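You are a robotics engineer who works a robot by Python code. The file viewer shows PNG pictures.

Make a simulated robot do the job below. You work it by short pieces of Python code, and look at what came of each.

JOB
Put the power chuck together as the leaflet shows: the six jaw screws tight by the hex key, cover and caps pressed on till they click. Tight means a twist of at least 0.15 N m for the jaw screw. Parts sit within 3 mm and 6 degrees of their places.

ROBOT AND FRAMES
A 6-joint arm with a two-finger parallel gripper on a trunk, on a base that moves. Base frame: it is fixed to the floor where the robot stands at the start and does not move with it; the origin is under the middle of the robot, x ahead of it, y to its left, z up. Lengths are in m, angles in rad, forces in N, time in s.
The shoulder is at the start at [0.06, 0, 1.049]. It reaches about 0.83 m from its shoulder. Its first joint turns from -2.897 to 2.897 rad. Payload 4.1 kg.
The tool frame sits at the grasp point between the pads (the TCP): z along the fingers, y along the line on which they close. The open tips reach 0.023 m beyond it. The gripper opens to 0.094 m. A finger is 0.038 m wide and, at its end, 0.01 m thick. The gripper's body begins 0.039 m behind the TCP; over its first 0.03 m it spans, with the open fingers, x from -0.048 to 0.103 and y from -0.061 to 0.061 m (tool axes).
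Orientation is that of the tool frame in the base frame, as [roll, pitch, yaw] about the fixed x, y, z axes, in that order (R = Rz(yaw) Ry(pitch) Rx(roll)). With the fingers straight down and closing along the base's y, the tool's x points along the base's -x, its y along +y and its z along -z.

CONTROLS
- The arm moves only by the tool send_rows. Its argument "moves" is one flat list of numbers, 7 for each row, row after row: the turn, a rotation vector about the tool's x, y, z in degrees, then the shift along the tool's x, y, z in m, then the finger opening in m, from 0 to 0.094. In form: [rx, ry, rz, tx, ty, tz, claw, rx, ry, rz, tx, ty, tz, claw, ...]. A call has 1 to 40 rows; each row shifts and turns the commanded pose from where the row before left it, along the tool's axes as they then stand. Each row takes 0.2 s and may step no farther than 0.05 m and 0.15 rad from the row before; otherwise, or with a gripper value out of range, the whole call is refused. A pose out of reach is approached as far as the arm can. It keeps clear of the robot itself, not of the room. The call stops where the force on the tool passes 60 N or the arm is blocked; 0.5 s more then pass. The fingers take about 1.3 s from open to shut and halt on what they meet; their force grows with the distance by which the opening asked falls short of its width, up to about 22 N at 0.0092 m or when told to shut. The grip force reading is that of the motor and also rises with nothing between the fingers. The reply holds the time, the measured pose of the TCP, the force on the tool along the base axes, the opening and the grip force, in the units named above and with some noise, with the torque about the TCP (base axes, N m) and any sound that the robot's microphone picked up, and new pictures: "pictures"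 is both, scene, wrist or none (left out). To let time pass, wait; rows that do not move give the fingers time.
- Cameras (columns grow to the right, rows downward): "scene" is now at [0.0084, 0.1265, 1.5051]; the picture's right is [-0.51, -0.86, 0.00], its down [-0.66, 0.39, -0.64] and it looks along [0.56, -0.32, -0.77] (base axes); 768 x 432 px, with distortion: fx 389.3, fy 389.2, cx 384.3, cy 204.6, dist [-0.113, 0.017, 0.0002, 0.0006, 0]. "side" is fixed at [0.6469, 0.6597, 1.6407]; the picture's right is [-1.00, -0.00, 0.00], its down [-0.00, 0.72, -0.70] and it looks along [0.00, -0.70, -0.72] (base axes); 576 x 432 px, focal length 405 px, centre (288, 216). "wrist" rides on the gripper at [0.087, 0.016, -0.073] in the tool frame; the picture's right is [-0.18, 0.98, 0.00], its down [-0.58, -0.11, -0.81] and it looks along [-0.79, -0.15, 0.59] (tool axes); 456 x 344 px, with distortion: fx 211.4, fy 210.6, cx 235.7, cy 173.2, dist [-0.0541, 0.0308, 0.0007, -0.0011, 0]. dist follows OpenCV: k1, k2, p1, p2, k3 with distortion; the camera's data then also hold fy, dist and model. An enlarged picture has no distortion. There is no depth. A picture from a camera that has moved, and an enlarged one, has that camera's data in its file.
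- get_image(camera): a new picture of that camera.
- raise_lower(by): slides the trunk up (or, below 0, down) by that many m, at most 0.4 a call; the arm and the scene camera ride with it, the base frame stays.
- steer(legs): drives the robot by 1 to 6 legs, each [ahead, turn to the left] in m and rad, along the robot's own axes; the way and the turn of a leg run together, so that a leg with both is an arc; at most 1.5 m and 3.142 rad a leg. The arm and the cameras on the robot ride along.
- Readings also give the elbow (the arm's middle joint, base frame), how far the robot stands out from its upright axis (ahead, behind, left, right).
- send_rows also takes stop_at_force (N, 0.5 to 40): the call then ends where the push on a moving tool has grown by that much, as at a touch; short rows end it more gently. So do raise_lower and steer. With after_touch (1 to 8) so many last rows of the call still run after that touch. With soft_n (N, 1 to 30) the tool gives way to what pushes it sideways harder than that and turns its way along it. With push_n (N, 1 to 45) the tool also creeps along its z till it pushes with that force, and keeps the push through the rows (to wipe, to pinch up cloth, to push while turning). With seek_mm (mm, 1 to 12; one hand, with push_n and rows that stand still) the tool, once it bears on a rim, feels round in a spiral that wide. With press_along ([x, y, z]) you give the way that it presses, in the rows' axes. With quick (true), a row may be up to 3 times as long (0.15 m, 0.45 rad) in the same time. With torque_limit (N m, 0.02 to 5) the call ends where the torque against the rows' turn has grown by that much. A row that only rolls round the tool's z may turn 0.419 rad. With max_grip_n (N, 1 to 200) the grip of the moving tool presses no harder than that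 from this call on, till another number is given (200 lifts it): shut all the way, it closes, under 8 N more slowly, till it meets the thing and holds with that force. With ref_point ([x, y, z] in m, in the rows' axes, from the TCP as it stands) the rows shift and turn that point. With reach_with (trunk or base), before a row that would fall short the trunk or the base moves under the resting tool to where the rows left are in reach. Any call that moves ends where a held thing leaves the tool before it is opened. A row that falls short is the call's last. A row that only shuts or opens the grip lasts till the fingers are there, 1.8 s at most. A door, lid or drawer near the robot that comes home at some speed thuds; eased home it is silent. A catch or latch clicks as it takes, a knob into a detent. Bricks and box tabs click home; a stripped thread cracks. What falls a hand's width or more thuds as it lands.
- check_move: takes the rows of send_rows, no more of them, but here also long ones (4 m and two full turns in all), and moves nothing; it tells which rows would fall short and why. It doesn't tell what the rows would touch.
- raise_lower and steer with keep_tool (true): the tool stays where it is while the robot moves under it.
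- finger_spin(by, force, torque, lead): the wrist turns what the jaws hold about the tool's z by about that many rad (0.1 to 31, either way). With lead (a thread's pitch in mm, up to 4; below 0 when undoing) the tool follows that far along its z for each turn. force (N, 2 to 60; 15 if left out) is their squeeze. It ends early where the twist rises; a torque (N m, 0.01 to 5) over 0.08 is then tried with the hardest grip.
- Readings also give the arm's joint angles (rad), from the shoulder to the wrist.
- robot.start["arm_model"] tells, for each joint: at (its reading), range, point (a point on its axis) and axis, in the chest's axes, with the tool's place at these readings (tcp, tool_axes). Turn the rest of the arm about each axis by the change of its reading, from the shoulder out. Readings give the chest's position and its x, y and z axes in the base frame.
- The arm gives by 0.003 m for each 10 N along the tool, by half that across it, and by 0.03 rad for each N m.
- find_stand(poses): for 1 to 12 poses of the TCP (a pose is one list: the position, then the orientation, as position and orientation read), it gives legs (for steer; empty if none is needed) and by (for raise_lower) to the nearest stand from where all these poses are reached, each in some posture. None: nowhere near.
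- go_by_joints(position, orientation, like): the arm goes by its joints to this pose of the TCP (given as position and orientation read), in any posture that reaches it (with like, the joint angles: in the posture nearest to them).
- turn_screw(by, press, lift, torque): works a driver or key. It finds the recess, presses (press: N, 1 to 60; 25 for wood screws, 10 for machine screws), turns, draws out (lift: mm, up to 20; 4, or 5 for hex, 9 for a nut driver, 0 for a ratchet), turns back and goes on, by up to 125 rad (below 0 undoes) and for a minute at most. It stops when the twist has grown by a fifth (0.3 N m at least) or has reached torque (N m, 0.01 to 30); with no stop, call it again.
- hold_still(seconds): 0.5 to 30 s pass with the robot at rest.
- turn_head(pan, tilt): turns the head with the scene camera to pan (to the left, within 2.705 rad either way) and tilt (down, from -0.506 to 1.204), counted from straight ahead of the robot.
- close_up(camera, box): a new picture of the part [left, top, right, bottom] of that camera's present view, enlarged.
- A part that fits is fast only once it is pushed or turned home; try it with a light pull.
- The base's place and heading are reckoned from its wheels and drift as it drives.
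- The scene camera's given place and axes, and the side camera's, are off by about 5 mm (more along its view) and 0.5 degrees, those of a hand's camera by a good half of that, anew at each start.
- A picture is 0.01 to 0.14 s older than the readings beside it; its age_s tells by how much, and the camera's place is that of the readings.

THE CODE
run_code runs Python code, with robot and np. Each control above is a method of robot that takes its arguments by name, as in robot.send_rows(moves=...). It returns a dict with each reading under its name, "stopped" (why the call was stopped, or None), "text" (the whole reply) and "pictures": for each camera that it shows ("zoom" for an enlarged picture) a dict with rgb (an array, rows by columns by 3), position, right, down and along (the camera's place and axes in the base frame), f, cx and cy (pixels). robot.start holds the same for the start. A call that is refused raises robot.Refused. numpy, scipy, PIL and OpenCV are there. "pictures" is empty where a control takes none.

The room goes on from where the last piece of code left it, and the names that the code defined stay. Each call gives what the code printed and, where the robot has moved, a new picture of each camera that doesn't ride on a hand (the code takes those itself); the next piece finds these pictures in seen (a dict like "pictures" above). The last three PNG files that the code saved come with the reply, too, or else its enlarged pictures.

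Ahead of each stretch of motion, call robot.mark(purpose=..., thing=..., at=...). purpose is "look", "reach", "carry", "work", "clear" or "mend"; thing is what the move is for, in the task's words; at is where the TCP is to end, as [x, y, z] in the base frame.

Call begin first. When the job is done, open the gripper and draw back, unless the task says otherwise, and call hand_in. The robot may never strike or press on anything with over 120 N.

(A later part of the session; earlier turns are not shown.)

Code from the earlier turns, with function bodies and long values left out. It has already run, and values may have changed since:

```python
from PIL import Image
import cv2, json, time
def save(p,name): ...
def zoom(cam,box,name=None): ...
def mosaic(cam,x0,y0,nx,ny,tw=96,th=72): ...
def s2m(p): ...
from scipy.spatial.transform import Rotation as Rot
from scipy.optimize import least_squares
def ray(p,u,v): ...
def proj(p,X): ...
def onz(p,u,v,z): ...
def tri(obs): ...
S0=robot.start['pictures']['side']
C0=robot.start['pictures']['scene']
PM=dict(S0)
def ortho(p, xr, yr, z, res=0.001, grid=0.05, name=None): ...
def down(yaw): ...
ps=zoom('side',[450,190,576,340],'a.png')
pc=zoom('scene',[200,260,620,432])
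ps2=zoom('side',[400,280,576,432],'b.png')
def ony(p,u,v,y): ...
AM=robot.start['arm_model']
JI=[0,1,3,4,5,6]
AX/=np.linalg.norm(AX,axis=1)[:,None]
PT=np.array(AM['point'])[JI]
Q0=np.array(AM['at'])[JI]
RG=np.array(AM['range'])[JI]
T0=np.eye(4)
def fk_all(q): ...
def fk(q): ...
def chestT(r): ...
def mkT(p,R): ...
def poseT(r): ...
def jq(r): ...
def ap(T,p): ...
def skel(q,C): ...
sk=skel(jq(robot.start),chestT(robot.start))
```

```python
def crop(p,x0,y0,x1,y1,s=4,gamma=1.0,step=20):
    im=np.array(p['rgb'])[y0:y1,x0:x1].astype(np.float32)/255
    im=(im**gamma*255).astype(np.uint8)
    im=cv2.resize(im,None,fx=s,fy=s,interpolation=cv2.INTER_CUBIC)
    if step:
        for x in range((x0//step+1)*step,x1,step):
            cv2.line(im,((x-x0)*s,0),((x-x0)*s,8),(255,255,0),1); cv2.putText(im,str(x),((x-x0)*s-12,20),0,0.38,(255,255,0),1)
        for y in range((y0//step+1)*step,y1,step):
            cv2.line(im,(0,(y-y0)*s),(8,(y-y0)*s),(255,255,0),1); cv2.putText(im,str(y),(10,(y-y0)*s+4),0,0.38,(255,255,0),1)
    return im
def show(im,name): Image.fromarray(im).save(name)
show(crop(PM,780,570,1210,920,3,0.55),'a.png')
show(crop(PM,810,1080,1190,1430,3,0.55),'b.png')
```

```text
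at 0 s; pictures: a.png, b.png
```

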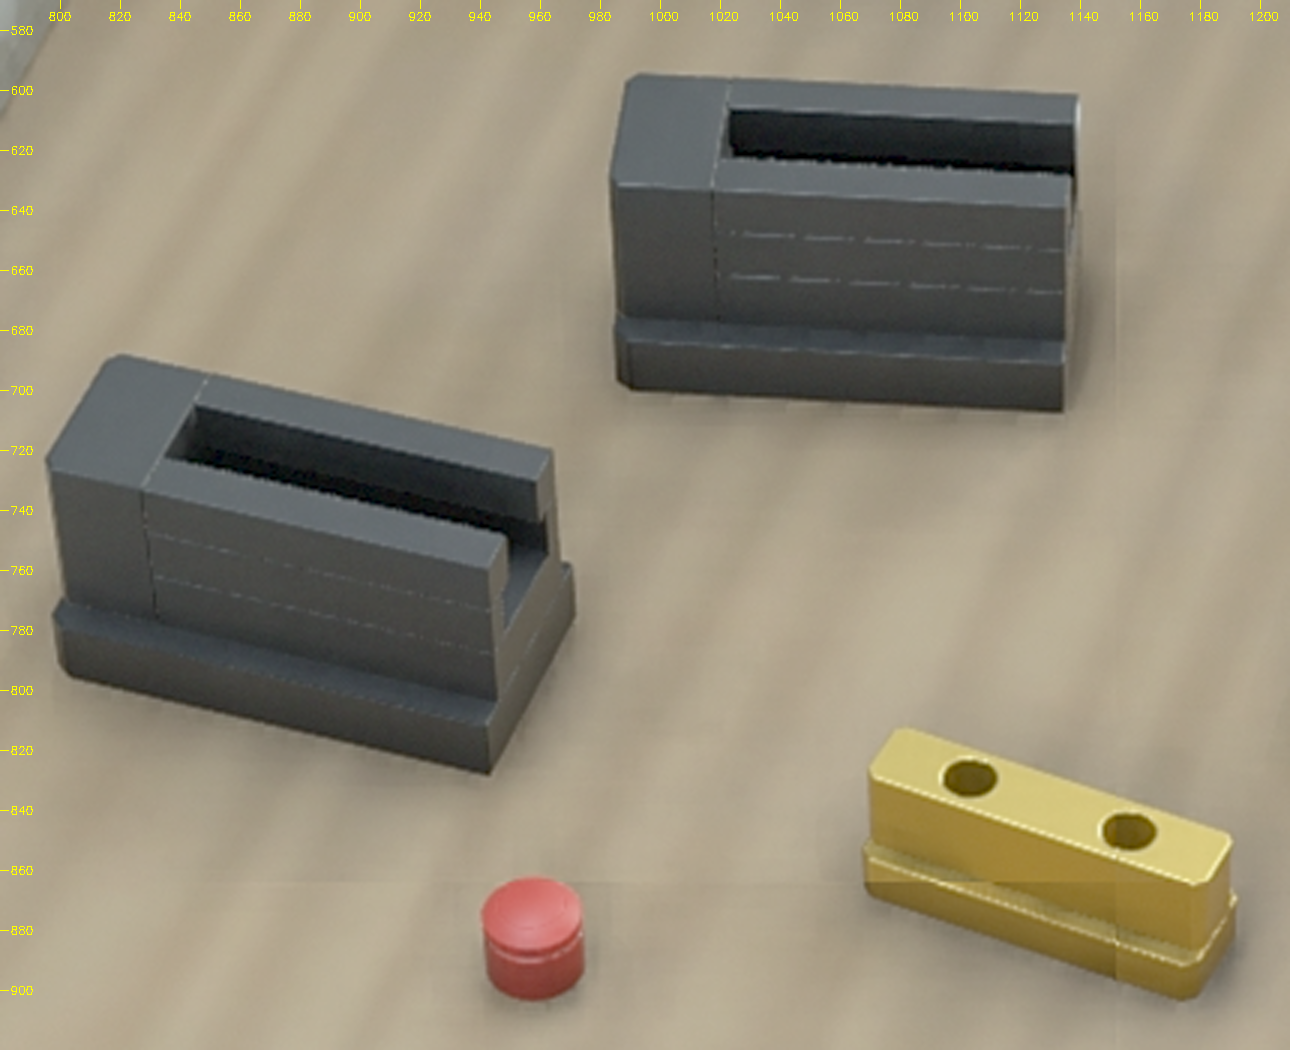

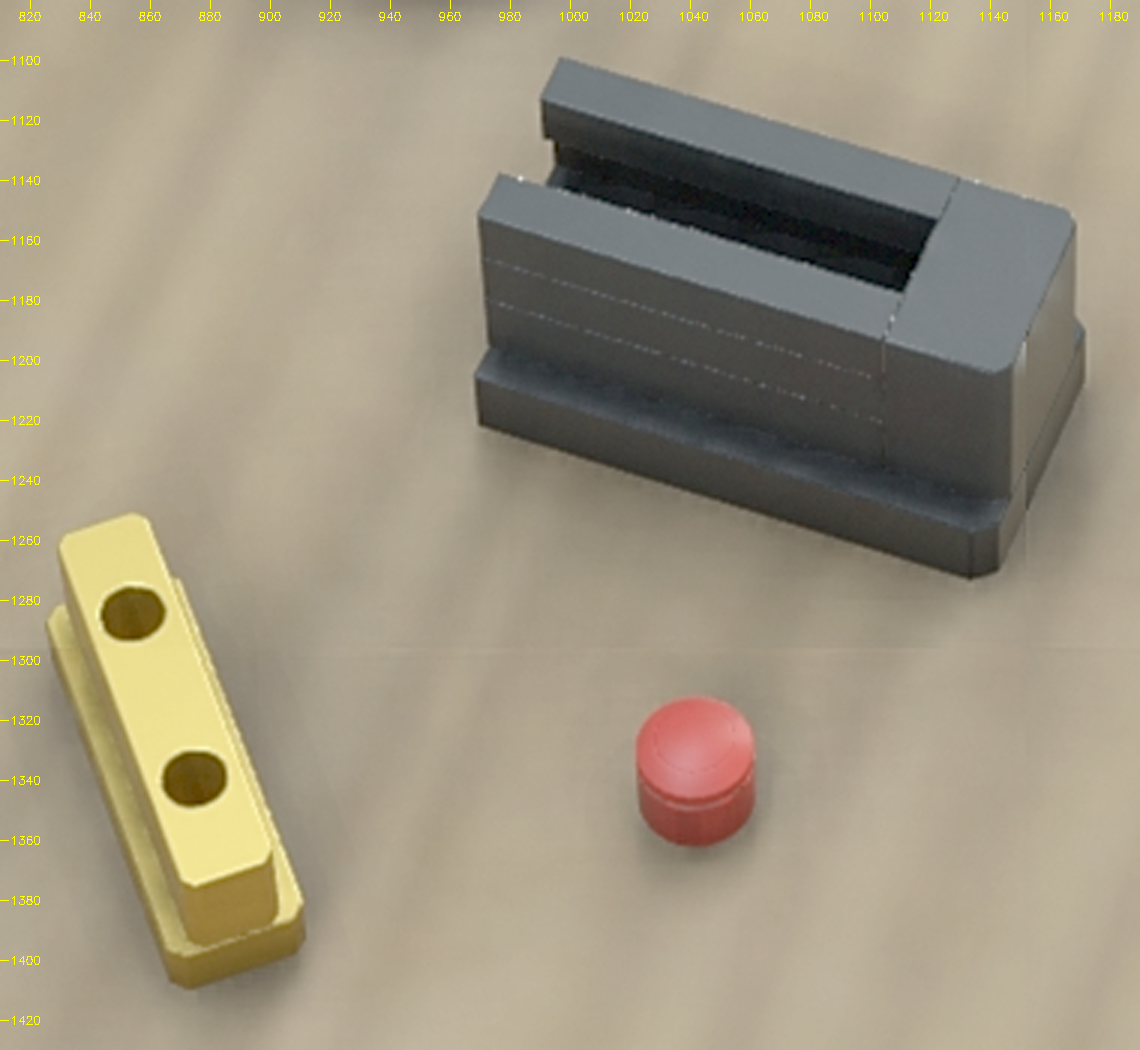

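```python
ZT=0.85
def Rz(a): return Rot.from_euler('z',a).as_matrix()
def fitparts(views,dims0,poses0,verbose=True,fix={}):
    # views: list of (cam,partname,[(expr,u,v)])
    dn=[k for k in dims0]; pn=list(poses0)
    x0=np.r_[[dims0[k] for k in dn],np.concatenate([poses0[k][:3] for k in pn])]
    def res(x):
        d=dict(zip(dn,x[:len(dn)])); d.update(fix); out=[]
        for cam,name,pts in views:
            i=len(dn)+3*pn.index(name); px,py,a=x[i:i+3]; z0=poses0[name][3] if len(poses0[name])>3 else ZT
            P=np.array([eval(e,{'np':np},d) for e,_,_ in pts])/1000
            Wd=P@Rz(a).T+[px,py,z0]
            out.append((proj(cam,Wd)-np.array([(u,v) for _,u,v in pts])).ravel())
        return np.concatenate(out)
    s=least_squares(res,x0,x_scale=np.r_[np.ones(len(dn)),np.tile([.001,.001,.02],len(pn))])
    d=dict(zip(dn,s.x[:len(dn)])); ps={n:s.x[len(dn)+3*i:len(dn)+3*i+3] for i,n in enumerate(pn)}
    if verbose:
        print({k:round(v,1) for k,v in d.items()},'rms',np.sqrt(np.mean(s.fun**2)).round(2),'max',np.abs(s.fun).max().round(2))
        for n in ps: print(n,ps[n][:2],np.degrees(ps[n][2]).round(1))
    return d,ps
def cp(pts,x0,y0,s): return [(e,x0+u/s,y0+v/s) for e,u,v in pts]
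A=cp([('0,Wf/2,0',489,774),('0,Wf/2,hf',488,722),('0,W/2,hf',497,700),('0,W/2,H',489,566),('0,ws/2,H',507,535),('0,-ws/2,H',537,478),('0,-W/2,H',553,449),('0,-ws/2,hl',540,520),('0,-wt/2,hs',549,553),('0,-Wf/2,hf',571,565),('0,-Wf/2,0',576,612),('Ls,-ws/2,H',196,406),('Ls,W/2,H',144,487),('Ls,-W/2,H',208,376),('L-c,W/2,H',52,470),('L,W/2-c,H',46,458),('L,-W/2+c,H',107,359),('L-c,-W/2,H',121,354),('L-cf,Wf/2,0',70,676),('0,W/2,hl',492,611),('0,W/2,hs',494,654)],780,570,3)
B=cp([('0,Wf/2,0',1063,411),('0,Wf/2,hf',1063,362),('0,W/2,H',1066,206),('0,-W/2,H',1078,95),('Ls,W/2,H',713,188),('Ls,-W/2,H',730,79),('L-c,W/2,H',617,184),('L-cf,Wf/2,0',632,389),('0,W/2,hl',1065,250),('0,W/2,hs',1065,293)],780,570,3)
C=cp([('0,-Wf/2,0',478,425),('0,-Wf/2,hf',475,373),('0,-W/2,hf',490,346),('0,-W/2,H',479,215),('0,-ws/2,H',498,174),('0,ws/2,H',541,97),('0,W/2,H',560,57),('0,ws/2,hl',543,138),('Ls,ws/2,H',938,220),('Ls,-W/2,H',885,337),('Ls,W/2,H',959,178),('L-c,-W/2,H',993,373),('L,-W/2+c,H',1012,366),('L,W/2-c,H',1076,221),('L-c,W/2,H',1066,209),('L-cf,-Wf/2,0',971,578),('L,-Wf/2+cf,0',997,571),('0,-W/2,hl',483,258),('0,-W/2,hs',486,300)],810,1080,3)
MD,MP=fitparts([(PM,'mA',A),(PM,'mB',B),(PM,'mC',C)],dict(L=75,W=28,Wf=38,H=40,hf=10,ws=12,wt=20,hl=30,hs=20,Ls=58,c=2,cf=3),dict(mA=[0.74,-0.14,-0.3],mB=[0.66,-0.23,0],mC=[0.72,0.08,2.8]))
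NA=cp([('h,0,H',970,778),('-h,0,H',1129,831),('L/2-c,W/2,H',874,779),('-L/2+c,W/2,H',1196,885),('-L/2+c,-W/2,H',1227,833),('L/2-c,-W/2,H',907,728),('L/2-cf,Wf/2,0',869,893),('-L/2+cf,Wf/2,0',1180,999),('-L/2+cf,Wf/2,hf',1183,964),('L/2-cf,Wf/2,hf',868,857)],780,570,3)
NB=cp([('-h,0,H',133,613),('h,0,H',194,778),('-L/2+c,-W/2,H',58,546),('-L/2,-W/2+c,H',66,535),('-L/2,W/2-c,H',133,513),('-L/2+c,W/2,H',147,518),('L/2-c,-W/2,H',181,878),('L/2,-W/2+c,H',196,885),('L/2,W/2-c,H',265,863),('L/2-c,W/2,H',271,849),('L/2,-Wf/2+cf,0',190,989),('L/2,Wf/2-cf,0',297,954),('L/2,-Wf/2+cf,hf',188,956),('L/2,Wf/2-cf,hf',295,921),('-L/2+cf,-Wf/2,hf',46,624)],810,1080,3)
ND,NP=fitparts([(PM,'nA',NA),(PM,'nB',NB)],dict(L=56,W=12,Wf=18,H=24,hf=8,h=13,c=1.5,cf=2),dict(nA=[0.66,-0.1,-0.4],nB=[0.755,0.14,1.9]))
show(crop(PM,520,1430,1160,1920,2,1.0),'a.png')
show(crop(PM,500,940,1040,1330,2,1.0),'b.png')
show(crop(PM,1010,430,1160,560,6,0.8),'c.png')
```

```text
{'L': np.float64(72.4), 'W': np.float64(27.2), 'Wf': np.float64(37.2), 'H': np.float64(39.2), 'hf': np.float64(10.8), 'ws': np.float64(13.4), 'wt': np.float64(19.3), 'hl': np.float64(30.1), 'hs': np.float64(20.9), 'Ls': np.float64(55.9), 'c': np.float64(1.6), 'cf': np.float64(2.5)} rms 0.44 max 1.09
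mA [ 0.7382 -0.146 ] -17.5
mB [ 0.6555 -0.2291] -4.2
mC [0.7136 0.0744] 159.6
{'L': np.float64(55.5), 'W': np.float64(11.7), 'Wf': np.float64(17.7), 'H': np.float64(22.0), 'hf': np.float64(7.5), 'h': np.float64(13.0), 'c': np.float64(1.5), 'cf': np.float64(2.0)} rms 0.33 max 0.7
nA [ 0.6581 -0.0999] -24.8
nB [0.7551 0.1489] 111.9
at 0 s; pictures: a.png, b.png, c.png
```

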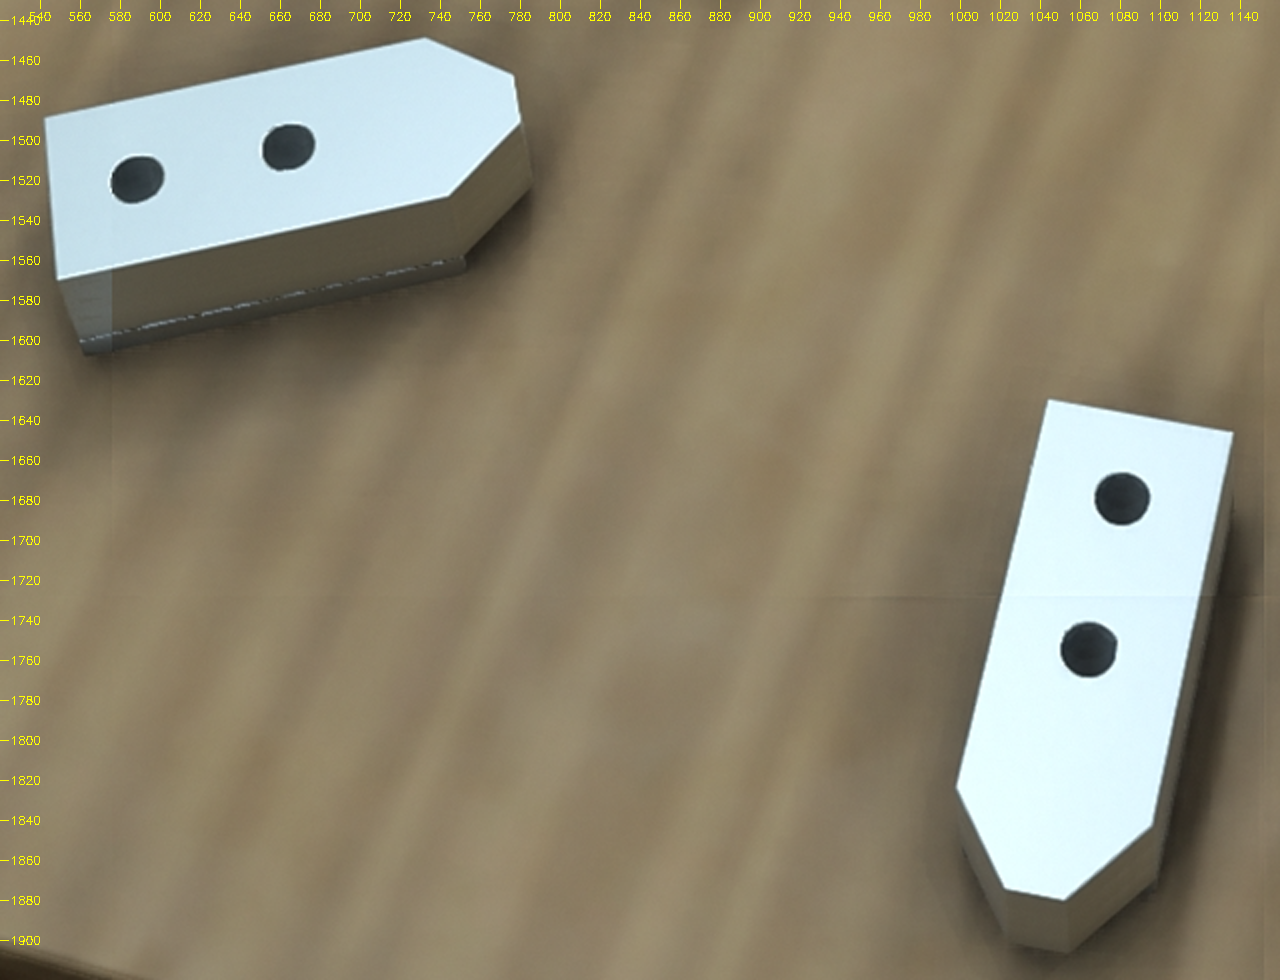

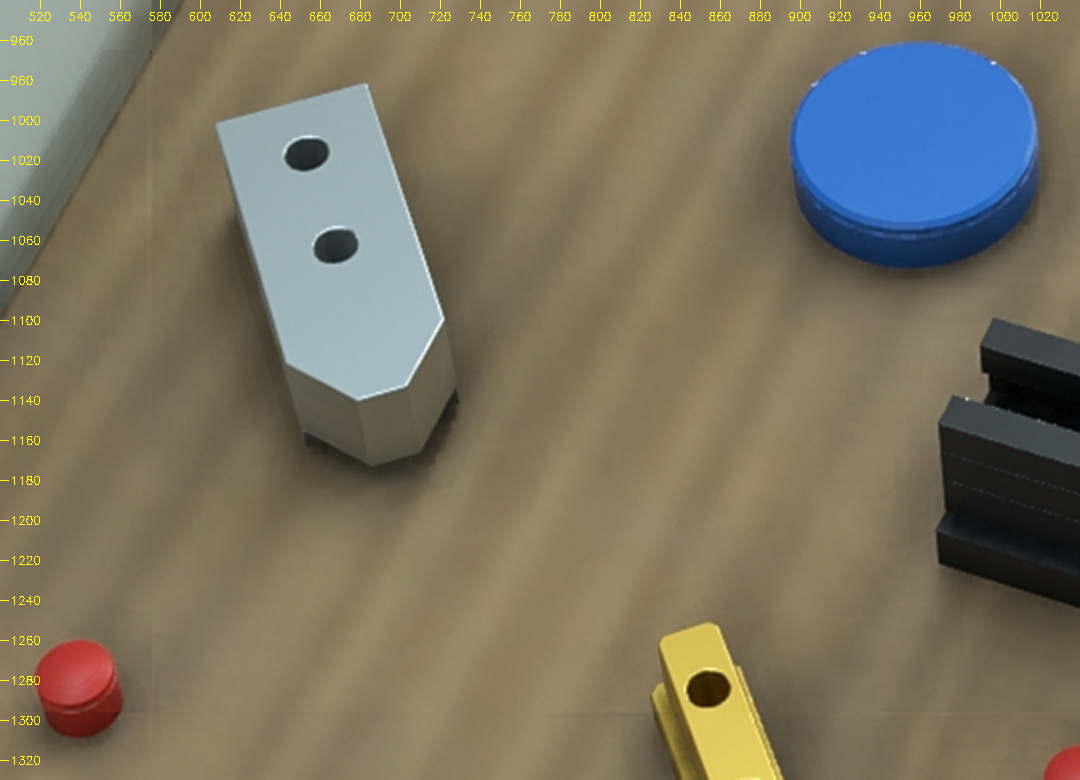

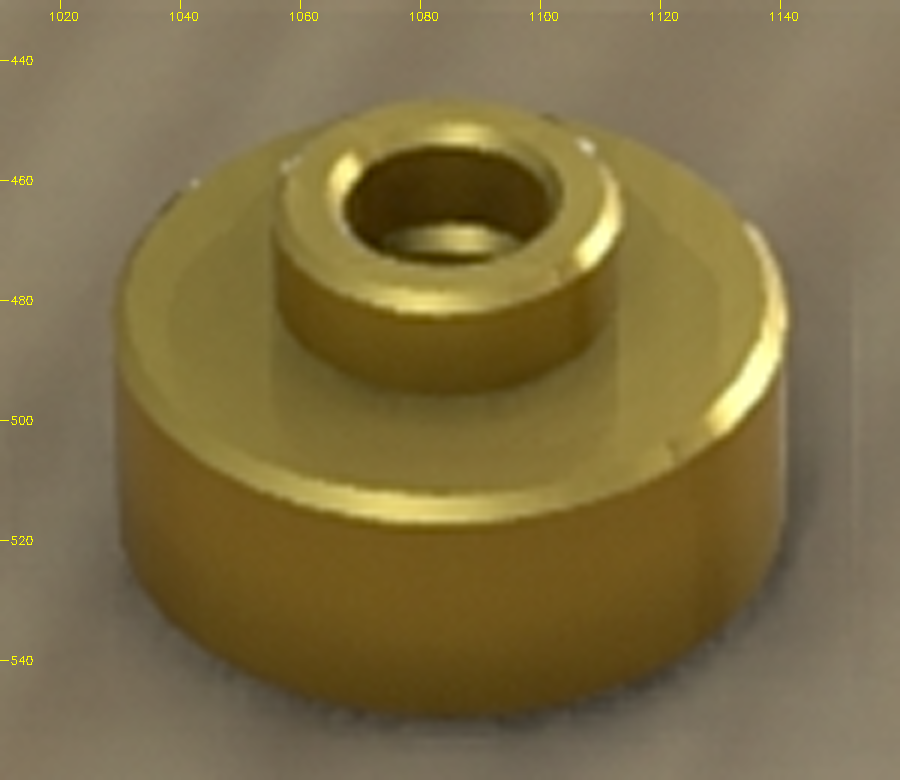

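```python
TA=cp([('0,W/2,H',45,118),('0,-W/2,H',57,279),('Lb,W/2,H',425,38),('L,n/2,H',513,75),('L,-n/2,H',520,122),('Lb,-W/2,H',448,195),('h1,0,H',138,179),('h2,0,H',289,147),('0,-W/2,0',83,356),('0,-W/2,hr',80,341),('Lb,-W/2,0',465,272),('Lb,-W/2,hr',463,257),('L,-n/2,hr',532,187)],520,1430,2)
TB=cp([('0,-W/2,H',1048,400),('0,W/2,H',1233,432),('Lb,-W/2,H',957,788),('Lb,W/2,H',1153,824),('L,-n/2,H',1004,888),('L,n/2,H',1064,899),('h1,0,H',1122,498),('h2,0,H',1089,649),('L,n/2,hr',1068,954)],520,1430,2)
TC=cp([('0,-W/2,H',216,124),('0,W/2,H',367,84),('Lb,-W/2,H',286,362),('Lb,W/2,H',444,319),('L,-n/2,H',358,399),('L,n/2,H',407,385),('h1,0,H',307,153),('h2,0,H',336,245),('L,-n/2,hr',372,466),('L,n/2,hr',419,452),('Lb,-W/2,0',305,446),('Lb,W/2,0',459,402)],500,940,2)
TD,TP=fitparts([(PM,'tA',TA),(PM,'tB',TB),(PM,'tC',TC)],dict(L=80,Lb=66,W=32,H=28,hr=5,n=10,h1=14,h2=40),dict(tA=[0.86,0.25,3.3],tB=[0.67,0.28,1.4],tC=[0.86,0,1.9]))
def circ(c,r,z,n=360):
    a=np.linspace(0,2*np.pi,n,endpoint=False); return np.stack([c[0]+r*np.cos(a),c[1]+r*np.sin(a),np.full(n,z)],1)
def fitround(items,dims0,c0,z0=None):
    # items: (cam,name,rexpr,zexpr,which,val): extreme pixel coordinate of a circle
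    z0=ZT if z0 is None else z0
    dn=list(dims0); pn=list(c0)
    def res(x):
        d=dict(zip(dn,x)); o=[]
        for cam,name,re_,ze,w,val in items:
            i=len(dn)+2*pn.index(name)
            uv=proj(cam,circ(x[i:i+2],eval(re_,{},d)/1000,z0+eval(ze,{},d)/1000,720))
            o.append({'l':uv[:,0].min(),'r':uv[:,0].max(),'t':uv[:,1].min(),'b':uv[:,1].max()}[w]-val)
        return np.array(o)
    s=least_squares(res,np.r_[list(dims0.values()),np.concatenate(list(c0.values()))],x_scale=np.r_[np.ones(len(dn)),np.full(2*len(pn),.001)])
    d={k:round(float(v),1) for k,v in zip(dn,s.x)}; ps={n:s.x[len(dn)+2*i:len(dn)+2*i+2] for i,n in enumerate(pn)}
    print(d,ps,np.abs(s.fun).max().round(2)); return d,ps
f=lambda u:1010+u/6; g=lambda v:430+v/6
PD,PP=fitround([(PM,'p','R','H-1.5','l',f(113)),(PM,'p','R','H-1.5','r',f(790)),(PM,'p','R','H-1.5','b',g(524)),(PM,'p','R','0','b',g(716)),(PM,'p','r','Hb-1.5','l',f(274)),(PM,'p','r','Hb-1.5','r',f(623)),(PM,'p','r','Hb-1.5','b',g(317)),(PM,'p','r','Hb-1.5','t',g(102)),(PM,'p','r','H','b',g(393)),(PM,'p','rh','Hb-1','l',f(346)),(PM,'p','rh','Hb-1','r',f(557))],dict(R=29,H=22,r=15,Hb=31,rh=9),dict(p=[0.68,-0.36]))
f=lambda u:500+u/2; g=lambda v:940+v/2
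CD,CP=fitround([(PM,'c','R','H-1','l',f(791)),(PM,'c','R','H-1','r',f(1039)),(PM,'c','R','H-1','t',g(42)),(PM,'c','R','H-1','b',g(232)),(PM,'c','R','0','b',g(268))],dict(R=25,H=12),dict(c=[0.73,0]))
it=[(PM,'k1','R','H-1','l',780+481/3),(PM,'k1','R','H-1','r',780+583/3),(PM,'k1','R','H-1','t',570+878/3),(PM,'k1','R','0','b',570+1000/3),
    (PM,'k2','R','H-1','l',810+636/3),(PM,'k2','R','H-1','r',810+754/3),(PM,'k2','R','H-1','t',1080+697/3),(PM,'k2','R','0','b',1080+846/3),
    (PM,'k3','R','H-1','l',f(36)),(PM,'k3','R','0','r',f(123)),(PM,'k3','R','H-1','t',g(640)),(PM,'k3','R','0','b',g(737))]
KD,KP=fitround(it,dict(R=7.5,H=12),dict(k1=[0.735,-0.09],k2=[0.69,0.15],k3=[0.885,0.125]))
show(crop(PM,1200,420,1820,880,2,0.7),'a.png')
show(crop(PM,1570,180,1940,550,3,1.0),'b.png')
```

```text
{'L': np.float64(80.6), 'Lb': np.float64(66.7), 'W': np.float64(31.7), 'H': np.float64(27.2), 'hr': np.float64(5.3), 'n': np.float64(9.6), 'h1': np.float64(14.8), 'h2': np.float64(40.8)} rms 0.36 max 0.97
tA [0.8572 0.2411] 193.8
tB [0.6682 0.2808] 79.3
tC [ 0.8585 -0.0047] 110.8
{'R': 29.5, 'H': 22.9, 'r': 15.0, 'Hb': 33.4, 'rh': 9.1} {'p': array([ 0.6833, -0.3612])} 1.04
{'R': 26.2, 'H': 13.0} {'c': array([ 0.73  , -0.0093])} 0.3
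{'R': 7.4, 'H': 11.8} {'k1': array([ 0.7347, -0.0881]), 'k2': array([0.6893, 0.1491]), 'k3': array([0.8835, 0.1255])} 0.34
at 0 s; pictures: a.png, b.png
```

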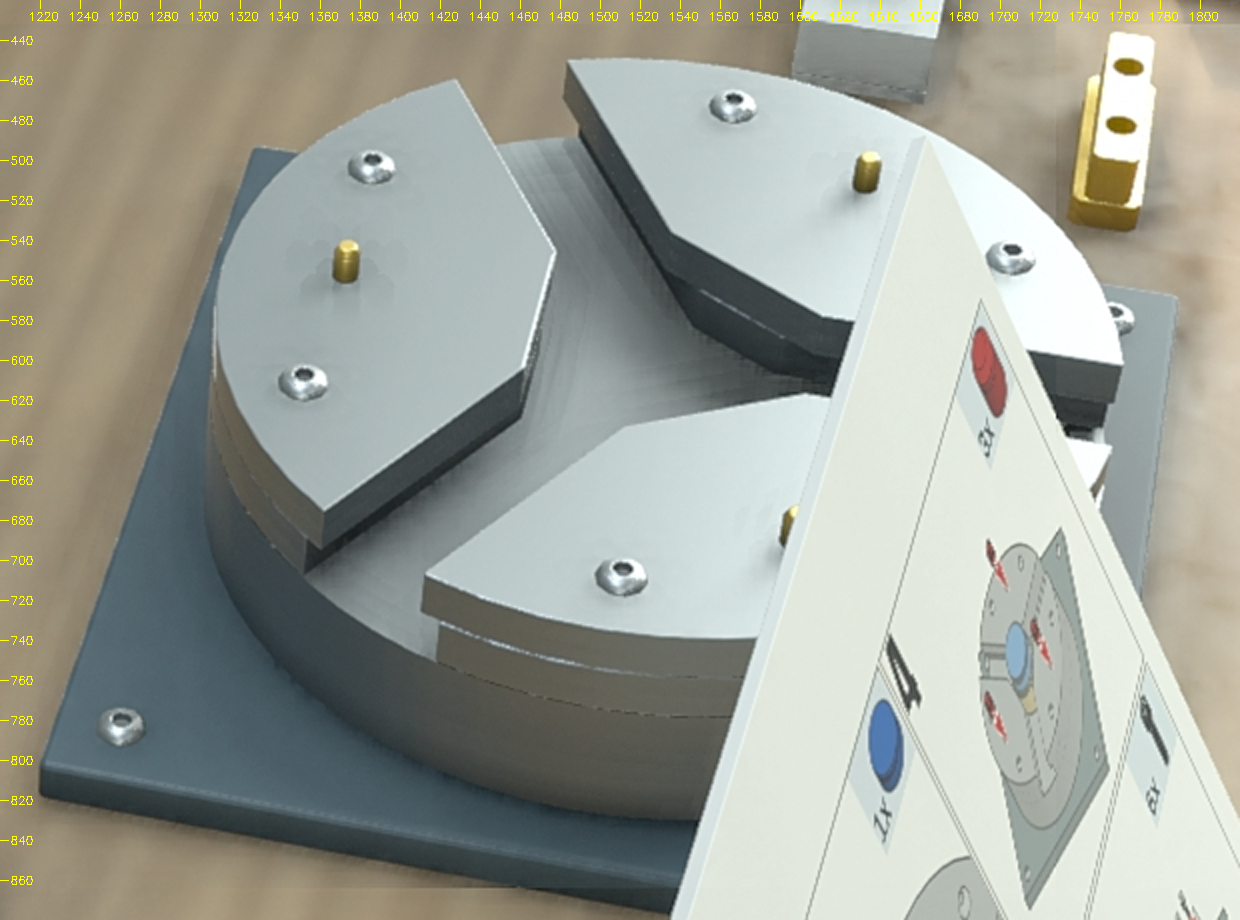

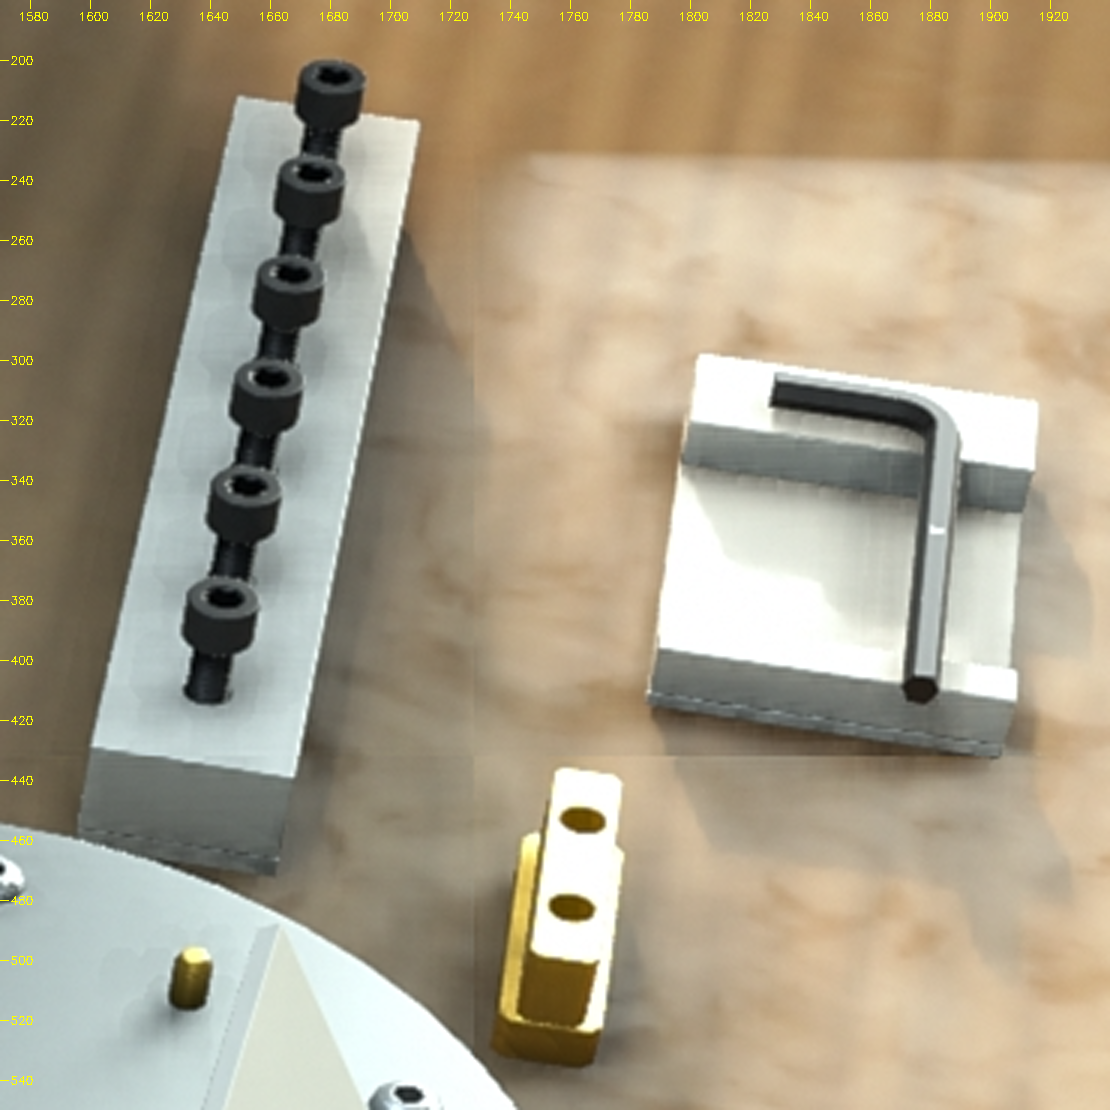

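```python
def sp(a,r,t,z):
    a=np.radians(a); return (r*np.cos(a)-t*np.sin(a),r*np.sin(a)+t*np.cos(a),z)
CH=cp([('sp(60,ro,-w/2,Ht)',325,511),('sp(60,ro,-w/2,Hm)',322,546),('sp(60,ro-0.8,-w2/2,Hf)',306,571),('sp(60,ri,-w/2,Ht)',524,367),('sp(60,ro,w/2,Ht)',425,573),('sp(60,ro,w/2,Hm)',422,611),('sp(60,ro-0.8,w2/2,Hf)',437,662),('sp(60,ro-0.8,w2/2,Hm)',439,622),('sp(60,ri,w/2,Ht)',624,427),
 ('sp(-60,ro,w/2,Ht)',456,80),('sp(-60,ri,w/2,Ht)',556,251),('sp(-60,ro,-w/2,Ht)',567,60),('sp(-60,ro,-w/2,Hm)',564,96),('sp(-60,ri,-w/2,Ht)',670,232),
 ('sp(180,ro,w/2,Ht)',1123,365),('sp(180,ro,w/2,Hm)',1116,402),('sp(180,ri,w/2,Ht)',820,317),('sp(180,ro,-w/2,Ht)',1111,447),('sp(180,ri,-w/2,Ht)',806,393),
 ('sp(0,rn,0,Ht)',345,276),('sp(0,rn,0,Hn)',347,244),('sp(-120,rn,0,Ht)',865,187),('sp(-120,rn,0,Hn)',869,156),
 ('sp(0,rb,-tb,Hs)',372,160),('sp(0,rb,tb,Hs)',304,375),('sp(-120,rb,tb,Hs)',734,99),('sp(-120,rb,-tb,Hs)',1011,251),('sp(120,rb,-tb,Hs)',623,569),
 ('B,B,hb',42,761),('B,B,0',41,795),('B,-B,hb',254,149),('-B,-B,hb',1178,297)],1200,420,2)
CHD,CHP=fitparts([(PM,'ch',CH)],dict(ro=105,ri=45,w=29,w2=39,Ht=68,Hm=56,Hf=44,rn=75,Hn=78,rb=80,tb=35,Hs=71,B=120,hb=10),dict(ch=[0.47,-0.21,-0.25]),fix={'sp':sp})
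SB=cp([('W/2,L/2,H',91,746),('-W/2,L/2,H',296,777),('W/2,-L/2,H',237,97),('-W/2,-L/2,H',420,120),('W/2,L/2,0',79,840),('-W/2,L/2,0',277,875),
 ('0,2.5*s,Hs',225,596),('0,1.5*s,Hs',248,485),('0,0.5*s,Hs',270,377),('0,-0.5*s,Hs',292,273),('0,-1.5*s,Hs',313,173),('0,-2.5*s,Hs',333,75),('0,2.5*s,H',207,694)],1570,180,3)
SD,SP=fitparts([(PM,'sb',SB)],dict(W=35,L=200,H=22,s=35,Hs=45),dict(sb=[0.37,-0.5,-0.25]))
KR=cp([('W/2,L/2,H',657,648),('-W/2,L/2,H',1017,700),('W/2,L/2,0',648,706),('-W/2,L/2,0',999,757),('W/2,-L/2,H',698,354),('-W/2,-L/2,H',1038,401),('W/2,-L/2+a,H',688,421),('-W/2,-L/2+a,H',1034,470),('W/2,-L/2+a,h',681,463),('-W/2,-L/2+a,h',1022,511),('-W/2,L/2-b,H',1017,671)],1570,180,3)
RD,RP=fitparts([(PM,'kr',KR)],dict(W=64,L=95,H=18,a=22,b=10,h=3),dict(kr=[0.27,-0.47,-0.25]))
NC=cp([('-h,0,H',583,819),('h,0,H',571,907),('L/2,-W/2+c,H',536,955),('L/2,W/2-c,H',594,962),('-L/2,-W/2+c,H',562,769),('-L/2,W/2-c,H',616,775),('L/2,Wf/2-cf,0',588,1066)],1570,180,3)
_,x=fitparts([(PM,'nC',NC)],dict(h=13),dict(nC=[0.33,-0.37,1.3]),fix={k:v for k,v in ND.items() if k!='h'}); NP.update(x)
zk=ZT+RD['H']/1000+0.003
for nm,u,v in [('long tip',920,688),('short tip',773,391),('corner',945,412)]: print(nm,onz(PM,1570+u/3,180+v/3,zk))
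```

```text
{'ro': np.float64(103.7), 'ri': np.float64(34.1), 'w': np.float64(29.3), 'w2': np.float64(40.0), 'Ht': np.float64(68.2), 'Hm': np.float64(57.1), 'Hf': np.float64(45.3), 'rn': np.float64(76.0), 'Hn': np.float64(77.7), 'rb': np.float64(77.7), 'tb': np.float64(41.3), 'Hs': np.float64(71.3), 'B': np.float64(119.1), 'hb': np.float64(9.9)} rms 0.71 max 1.83
ch [ 0.471  -0.2202] -14.7
{'W': np.float64(35.9), 'L': np.float64(224.2), 'H': np.float64(20.8), 's': np.float64(36.1), 'Hs': np.float64(41.0)} rms 0.35 max 0.76
sb [ 0.364  -0.5122] -14.5
{'W': np.float64(63.7), 'L': np.float64(99.6), 'H': np.float64(12.6), 'a': np.float64(23.7), 'b': np.float64(9.2), 'h': np.float64(3.5)} rms 0.29 max 0.72
kr [ 0.2565 -0.4902] -14.5
{'h': np.float64(13.1)} rms 0.66 max 1.57
nC [ 0.3297 -0.3725] 76.2
long tip [ 0.2562 -0.4335  0.8656]
short tip [ 0.2644 -0.5292  0.8656]
corner [ 0.2333 -0.5221  0.8656]
at 0 s; pictures: none, as the robot has not moved
```

```python
L1=np.hypot(0.0362,0.3122); A1=np.arctan2(0.0362,0.3122); L2=np.hypot(0.0362,0.3369); A2=np.arctan2(-0.0362,0.3369); L3=0.177
def Ry(a): return Rot.from_euler('y',a).as_matrix()
def Rx(a): return Rot.from_euler('x',a).as_matrix()
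def ik(T,C,flip=False):
    Tc=np.linalg.inv(C)@T; w=Tc[:3,3]-L3*Tc[:3,2]-np.array([0.06,0,0])
    az=np.arctan2(w[1],w[0]); r=np.hypot(w[0],w[1]); D=np.hypot(r,w[2])
    c=(D*D-L1*L1-L2*L2)/(2*L1*L2)
    if abs(c)>1: return None
    b=np.arccos(c); th=np.arctan2(r,w[2])-np.arctan2(L2*np.sin(b),L1+L2*np.cos(b))
    q2=th-A1; q3=b+A1-A2
    R=(Rz(az)@Ry(q2+q3)).T@Tc[:3,:3]
    a,bb,cc=Rot.from_matrix(R).as_euler('ZYZ')
    if flip: a,bb,cc=(a+2*np.pi)%(2*np.pi)-np.pi,-bb,(cc+2*np.pi)%(2*np.pi)-np.pi
    return np.array([-az,q2,q3,a,bb,cc])
print(ik(poseT(robot.start),chestT(robot.start)),jq(robot.start))
def Rdown(xdir_deg,lean=0,leandir=None):
    # fingers down, tool x toward heading xdir; lean (deg) tips the fingers toward -x (about tool y)
    a=np.radians(xdir_deg); x=np.array([np.cos(a),np.sin(a),0]); z=np.array([0,0,-1.]); R=np.stack([x,np.cross(z,x),z],1)
    return R@Ry(-np.radians(lean))
LF=dict(BL=np.array([0.457,0.407,0.853]),BR=np.array([0.328,0.011,0.853]),TR=np.array([0.465,-0.026,1.115])); LF['TL']=LF['BL']+LF['TR']-LF['BR']
print(proj(S0,list(LF.values())))
def leafpts(n=25):
    s,t=np.meshgrid(np.linspace(0,1,n+10),np.linspace(0,1,n)); s=s.ravel()[:,None];t=t.ravel()[:,None]
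    F=LF['BR']+s*(LF['BL']-LF['BR'])+t*(LF['TR']-LF['BR'])
    # back struts
    out=[F]
    for s0 in (0.17,0.83):
        top=LF['BR']+s0*(LF['BL']-LF['BR'])+0.85*(LF['TR']-LF['BR']); foot=LF['BR']+s0*(LF['BL']-LF['BR'])+0.18*np.array([0.951,-0.31,0])
        out.append(top+np.linspace(0,1,20)[:,None]*(foot-top))
    return np.vstack(out)
LP=leafpts()
def segd(P,a,b):
    d=b-a; t=np.clip((P-a)@d/(d@d),0,1); return np.linalg.norm(P-a-t[:,None]*d,axis=1).min()
def boxd(P,T,lo,hi):
    Q=(P-T[:3,3])@T[:3,:3]; return np.linalg.norm(np.maximum(0,np.maximum(np.array(lo)-Q,Q-np.array(hi))),axis=1).min()
def clear(q,C,P=None):
    P=LP if P is None else P
    s=skel(q,C); T=C@fk(q)
    return min(segd(P,s['sh'],s['el'])-0.06,segd(P,s['el'],s['fa'])-0.058,segd(P,s['fa'],s['wr'])-0.045,segd(P,s['wr'],s['fl'])-0.055,
               boxd(P,T,[-0.05,-0.062,-0.11],[0.05,0.062,-0.039]),boxd(P,T,[0.0,-0.005,-0.11],[0.108,0.038,-0.052]),boxd(P,T,[-0.019,-0.06,-0.039],[0.019,0.06,0.023]))
def standC(x,y,h,z=1.160): return mkT([x,y,z],Rz(h))
chx,chy,cha=CHP['ch']
def e2(a): return np.array([np.cos(a),np.sin(a)])
def targets():
    t={}
    t['p']=(PP['p'],0.898,None); t['c']=(CP['c'],0.876,None)
    for k in KP: t[k]=(KP[k],0.876,None)
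    for k in MP: t[k]=(MP[k][:2]+0.036*e2(MP[k][2]),0.898,np.degrees(MP[k][2]))
    for k in NP: t[k]=(NP[k][:2],0.882,np.degrees(NP[k][2]))
    for k in TP: t[k]=(TP[k][:2]+0.034*e2(TP[k][2]),0.882,np.degrees(TP[k][2]))
    for a in (60,-60,180):
        aa=cha+np.radians(a); t['in%d'%a]=(np.array([chx,chy])+0.15*e2(aa),0.943,np.degrees(aa)); t['on%d'%a]=(np.array([chx,chy])+0.065*e2(aa),0.943,np.degrees(aa))
    return t
TG=targets()
def evalstand(C,names,leans=(0,),verbose=False):
    worst=1;out={}
    for k in names:
        xy,z,yaw=TG[k]; best=(-1,None)
        sh=ap(C,[0.06,0,0]); rad=np.degrees(np.arctan2(sh[1]-xy[1],sh[0]-xy[0]))
        for yw in ([rad,rad+90,rad-90] if yaw is None else [yaw,yaw+180]):
            for ln in leans:
                q=ik(mkT([*xy,z+0.019*abs(np.sin(np.radians(ln)))],Rdown(yw,ln)),C)
                if q is None or np.any(q<RG[:,0]+0.03) or np.any(q>RG[:,1]-0.03) or q[2]<0.45: continue
                c=min(clear(q,C),0.06)-abs(ln)*0.0003
                if c>best[0]: best=(round(c,3),round(yw),ln,q[2].round(2))
        out[k]=best; worst=min(worst,best[0])
    return worst,out
U=e2(np.radians(-14.5)); V=e2(np.radians(75.5))
for v in (0.0,0.05,0.1,0.15,0.2):
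    s=0.2*U+v*V; h=np.radians(-17); c=s-0.06*e2(h)
    print(v,evalstand(standC(*c,h),TG,leans=(0,15,-15,25,-25))[1])
```

```text
[-0.8092  0.0051  1.8537 -0.0004  1.2832  0.8089] [-0.808  0.009  1.85   0.     1.283  0.808]
[[391.9686 416.0935]
 [415.494  248.6102]
 [374.8007 155.7472]
 [325.3443 326.0731]]
0.0 {'p': (0.06, 148, 0, np.float64(1.14)), 'c': (0.06, -176, 0, np.float64(1.37)), 'k1': (0.06, 176, 0, np.float64(1.35)), 'k2': (0.056, -68, 15, np.float64(1.38)), 'k3': (np.float64(-0.035), -166, 25, np.float64(0.49)), 'mA': (0.06, 163, 0, np.float64(1.07)), 'mB': (0.06, -4, 0, np.float64(1.44)), 'mC': (0.06, 160, 0, np.float64(1.56)), 'nA': (0.06, -25, 0, np.float64(1.72)), 'nB': (np.float64(0.048), 292, 0, np.float64(1.0)), 'nC': (0.06, 76, 0, np.float64(2.18)), 'tA': (np.float64(0.005), 374, -25, np.float64(0.79)), 'tB': (np.float64(0.003), 79, -25, np.float64(1.3)), 'tC': (-1, None), 'in60': (0.06, 45, 0, np.float64(2.09)), 'on60': (0.06, 45, 0, np.float64(2.24)), 'in-60': (0.06, -75, 0, np.float64(1.85)), 'on-60': (0.06, -75, 0, np.float64(2.13)), 'in180': (-1, None), 'on180': (0.06, 165, 0, np.float64(2.53))}
0.05 {'p': (0.06, 143, 0, np.float64(1.01)), 'c': (0.06, 179, 0, np.float64(1.45)), 'k1': (0.06, 171, 0, np.float64(1.38)), 'k2': (0.06, -163, 0, np.float64(1.54)), 'k3': (np.float64(0.012), -169, 25, np.float64(0.81)), 'mA': (0.06, 163, 0, np.float64(1.09)), 'mB': (0.06, -4, 0, np.float64(1.4)), 'mC': (0.06, 160, 0, np.float64(1.67)), 'nA': (0.06, -25, 0, np.float64(1.74)), 'nB': (0.06, 112, 0, np.float64(1.19)), 'nC': (0.06, 76, 0, np.float64(2.03)), 'tA': (np.float64(0.036), 194, 25, np.float64(1.06)), 'tB': (np.float64(0.009), 259, 15, np.float64(1.4)), 'tC': (np.float64(0.005), 111, 25, np.float64(0.74)), 'in60': (0.06, 45, 0, np.float64(2.09)), 'on60':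 (0.06, 45, 0, np.float64(2.21)), 'in-60': (0.06, -75, 0, np.float64(1.73)), 'on-60': (0.06, -75, 0, np.float64(2.05)), 'in180': (0.052, 345, 25, np.float64(2.48)), 'on180': (0.06, 165, 0, np.float64(2.45))}
0.1 {'p': (0.06, 139, 0, np.float64(0.82)), 'c': (0.06, 174, 0, np.float64(1.5)), 'k1': (0.06, 165, 0, np.float64(1.4)), 'k2': (0.06, -168, 0, np.float64(1.65)), 'k3': (np.float64(0.034), -173, 25, np.float64(0.99)), 'mA': (np.float64(0.059), 163, 0, np.float64(1.06)), 'mB': (0.06, -4, 0, np.float64(1.33)), 'mC': (0.06, 160, 0, np.float64(1.76)), 'nA': (0.06, 155, 0, np.float64(1.74)), 'nB': (0.06, 112, 0, np.float64(1.33)), 'nC': (0.06, 76, 0, np.float64(1.87)), 'tA': (0.052, 194, 25, np.float64(1.25)), 'tB': (np.float64(0.011), 259, 15, np.float64(1.57)), 'tC': (np.float64(0.028), 291, -25, np.float64(0.93)), 'in60': (0.06, 45, 0, np.float64(2.07)), 'on60': (0.06, 45, 0, np.float64(2.15)), 'in-60': (0.06, -75, 0, np.float64(1.59)), 'on-60': (0.06, -75, 0, np.float64(1.94)), 'in180': (0.056, 165, -15, np.float64(2.46)), 'on180': (0.06, 165, 0, np.float64(2.35))}
0.15 {'p': (0.056, 135, 15, np.float64(1.01)), 'c': (0.06, 168, 0, np.float64(1.52)), 'k1': (0.06, 160, 0, np.float64(1.38)), 'k2': (0.06, -173, 0, np.float64(1.74)), 'k3': (np.float64(0.048), -177, 25, np.float64(1.11)), 'mA': (0.056, -17, -15, np.float64(1.31)), 'mB': (0.06, -4, 0, np.float64(1.24)), 'mC': (0.06, 160, 0, np.float64(1.82)), 'nA': (0.06, 155, 0, np.float64(1.71)), 'nB': (0.06, 112, 0, np.float64(1.44)), 'nC': (0.06, 76, 0, np.float64(1.68)), 'tA': (0.056, 194, 15, np.float64(1.23)), 'tB': (np.float64(0.015), 79, 0, np.float64(1.6)), 'tC': (np.float64(0.042), 111, 25, np.float64(1.04)), 'in60': (0.06, 45, 0, np.float64(2.03)), 'on60': (0.06, 45, 0, np.float64(2.07)), 'in-60': (0.06, -75, 0, np.float64(1.42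)), 'on-60': (0.06, -75, 0, np.float64(1.81)), 'in180': (0.06, 165, 0, np.float64(2.43)), 'on180': (0.06, 165, 0, np.float64(2.24))}
0.2 {'p': (0.052, 131, 25, np.float64(1.02)), 'c': (0.06, 163, 0, np.float64(1.52)), 'k1': (0.06, 155, 0, np.float64(1.34)), 'k2': (0.06, -179, 0, np.float64(1.81)), 'k3': (0.052, 178, 25, np.float64(1.2)), 'mA': (0.056, -17, -15, np.float64(1.24)), 'mB': (0.06, -4, 0, np.float64(1.11)), 'mC': (0.06, 160, 0, np.float64(1.85)), 'nA': (0.06, 155, 0, np.float64(1.66)), 'nB': (0.06, 112, 0, np.float64(1.52)), 'nC': (0.06, 76, 0, np.float64(1.46)), 'tA': (0.06, 194, 0, np.float64(1.07)), 'tB': (np.float64(0.018), 79, 0, np.float64(1.74)), 'tC': (np.float64(0.05), 291, -25, np.float64(1.12)), 'in60': (0.06, 45, 0, np.float64(1.96)), 'on60': (0.06, 45, 0, np.float64(1.97)), 'in-60': (0.06, -75, 0, np.float64(1.21)), 'on-60': (0.06, -75, 0, np.float64(1.65)), 'in180': (0.06, 165, 0, np.float64(2.28)), 'on180': (0.06, 165, 0, np.float64(2.1))}
at 0 s; pictures: none, as the robot has not moved
```

```python
w1=zoom('wrist',[80,110,200,230]); w2=zoom('wrist',[280,90,400,230]); s1=zoom('side',[476,262,546,314])
T=poseT(robot.start)
def drawpts(p,im,P,s=1,col=(255,0,0),closed=True,off=(0,0)):
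    uv=(proj(p,P)-off)*s
    cv2.polylines(im,[np.round(uv*16).astype(np.int32)],closed,col,1,cv2.LINE_AA,4)
def fingers(p,im,T,w,s=1,off=(0,0)):
    for sg in (1,-1):
        drawpts(p,im,ap(T,[[0.019,sg*w/2,-0.02],[0.019,sg*w/2,0.023],[-0.019,sg*w/2,0.023],[-0.019,sg*w/2,-0.02]]),s,off=off)
        drawpts(p,im,ap(T,[[0.019,sg*w/2,0.023],[0.019,sg*(w/2+0.01),0.023],[-0.019,sg*(w/2+0.01),0.023],[-0.019,sg*w/2,0.023]]),s,(255,255,0),off=off)
ims=[]
for p in (w1,w2,s1):
    im=cv2.resize(np.array(p['rgb']),None,fx=2,fy=2,interpolation=cv2.INTER_CUBIC); fingers(p,im,T,0.094,2); ims.append(im)
show(ims[0],'a.png');show(ims[1],'b.png');show(ims[2],'c.png')
print({k:v for k,v in w1.items() if k!='rgb'})
```

```text
{'position': array([0.2292, 0.287 , 1.195 ]), 'right': array([ 0.1827,  0.9832, -0.    ]), 'down': array([ 0.5812, -0.1079,  0.8066]), 'along': array([ 0.793 , -0.1474, -0.5911]), 'f': 596.5, 'cx': 502.5, 'cy': 182.9, 'age_s': 0.031}
at 0 s; pictures: a.png, b.png, c.png
```

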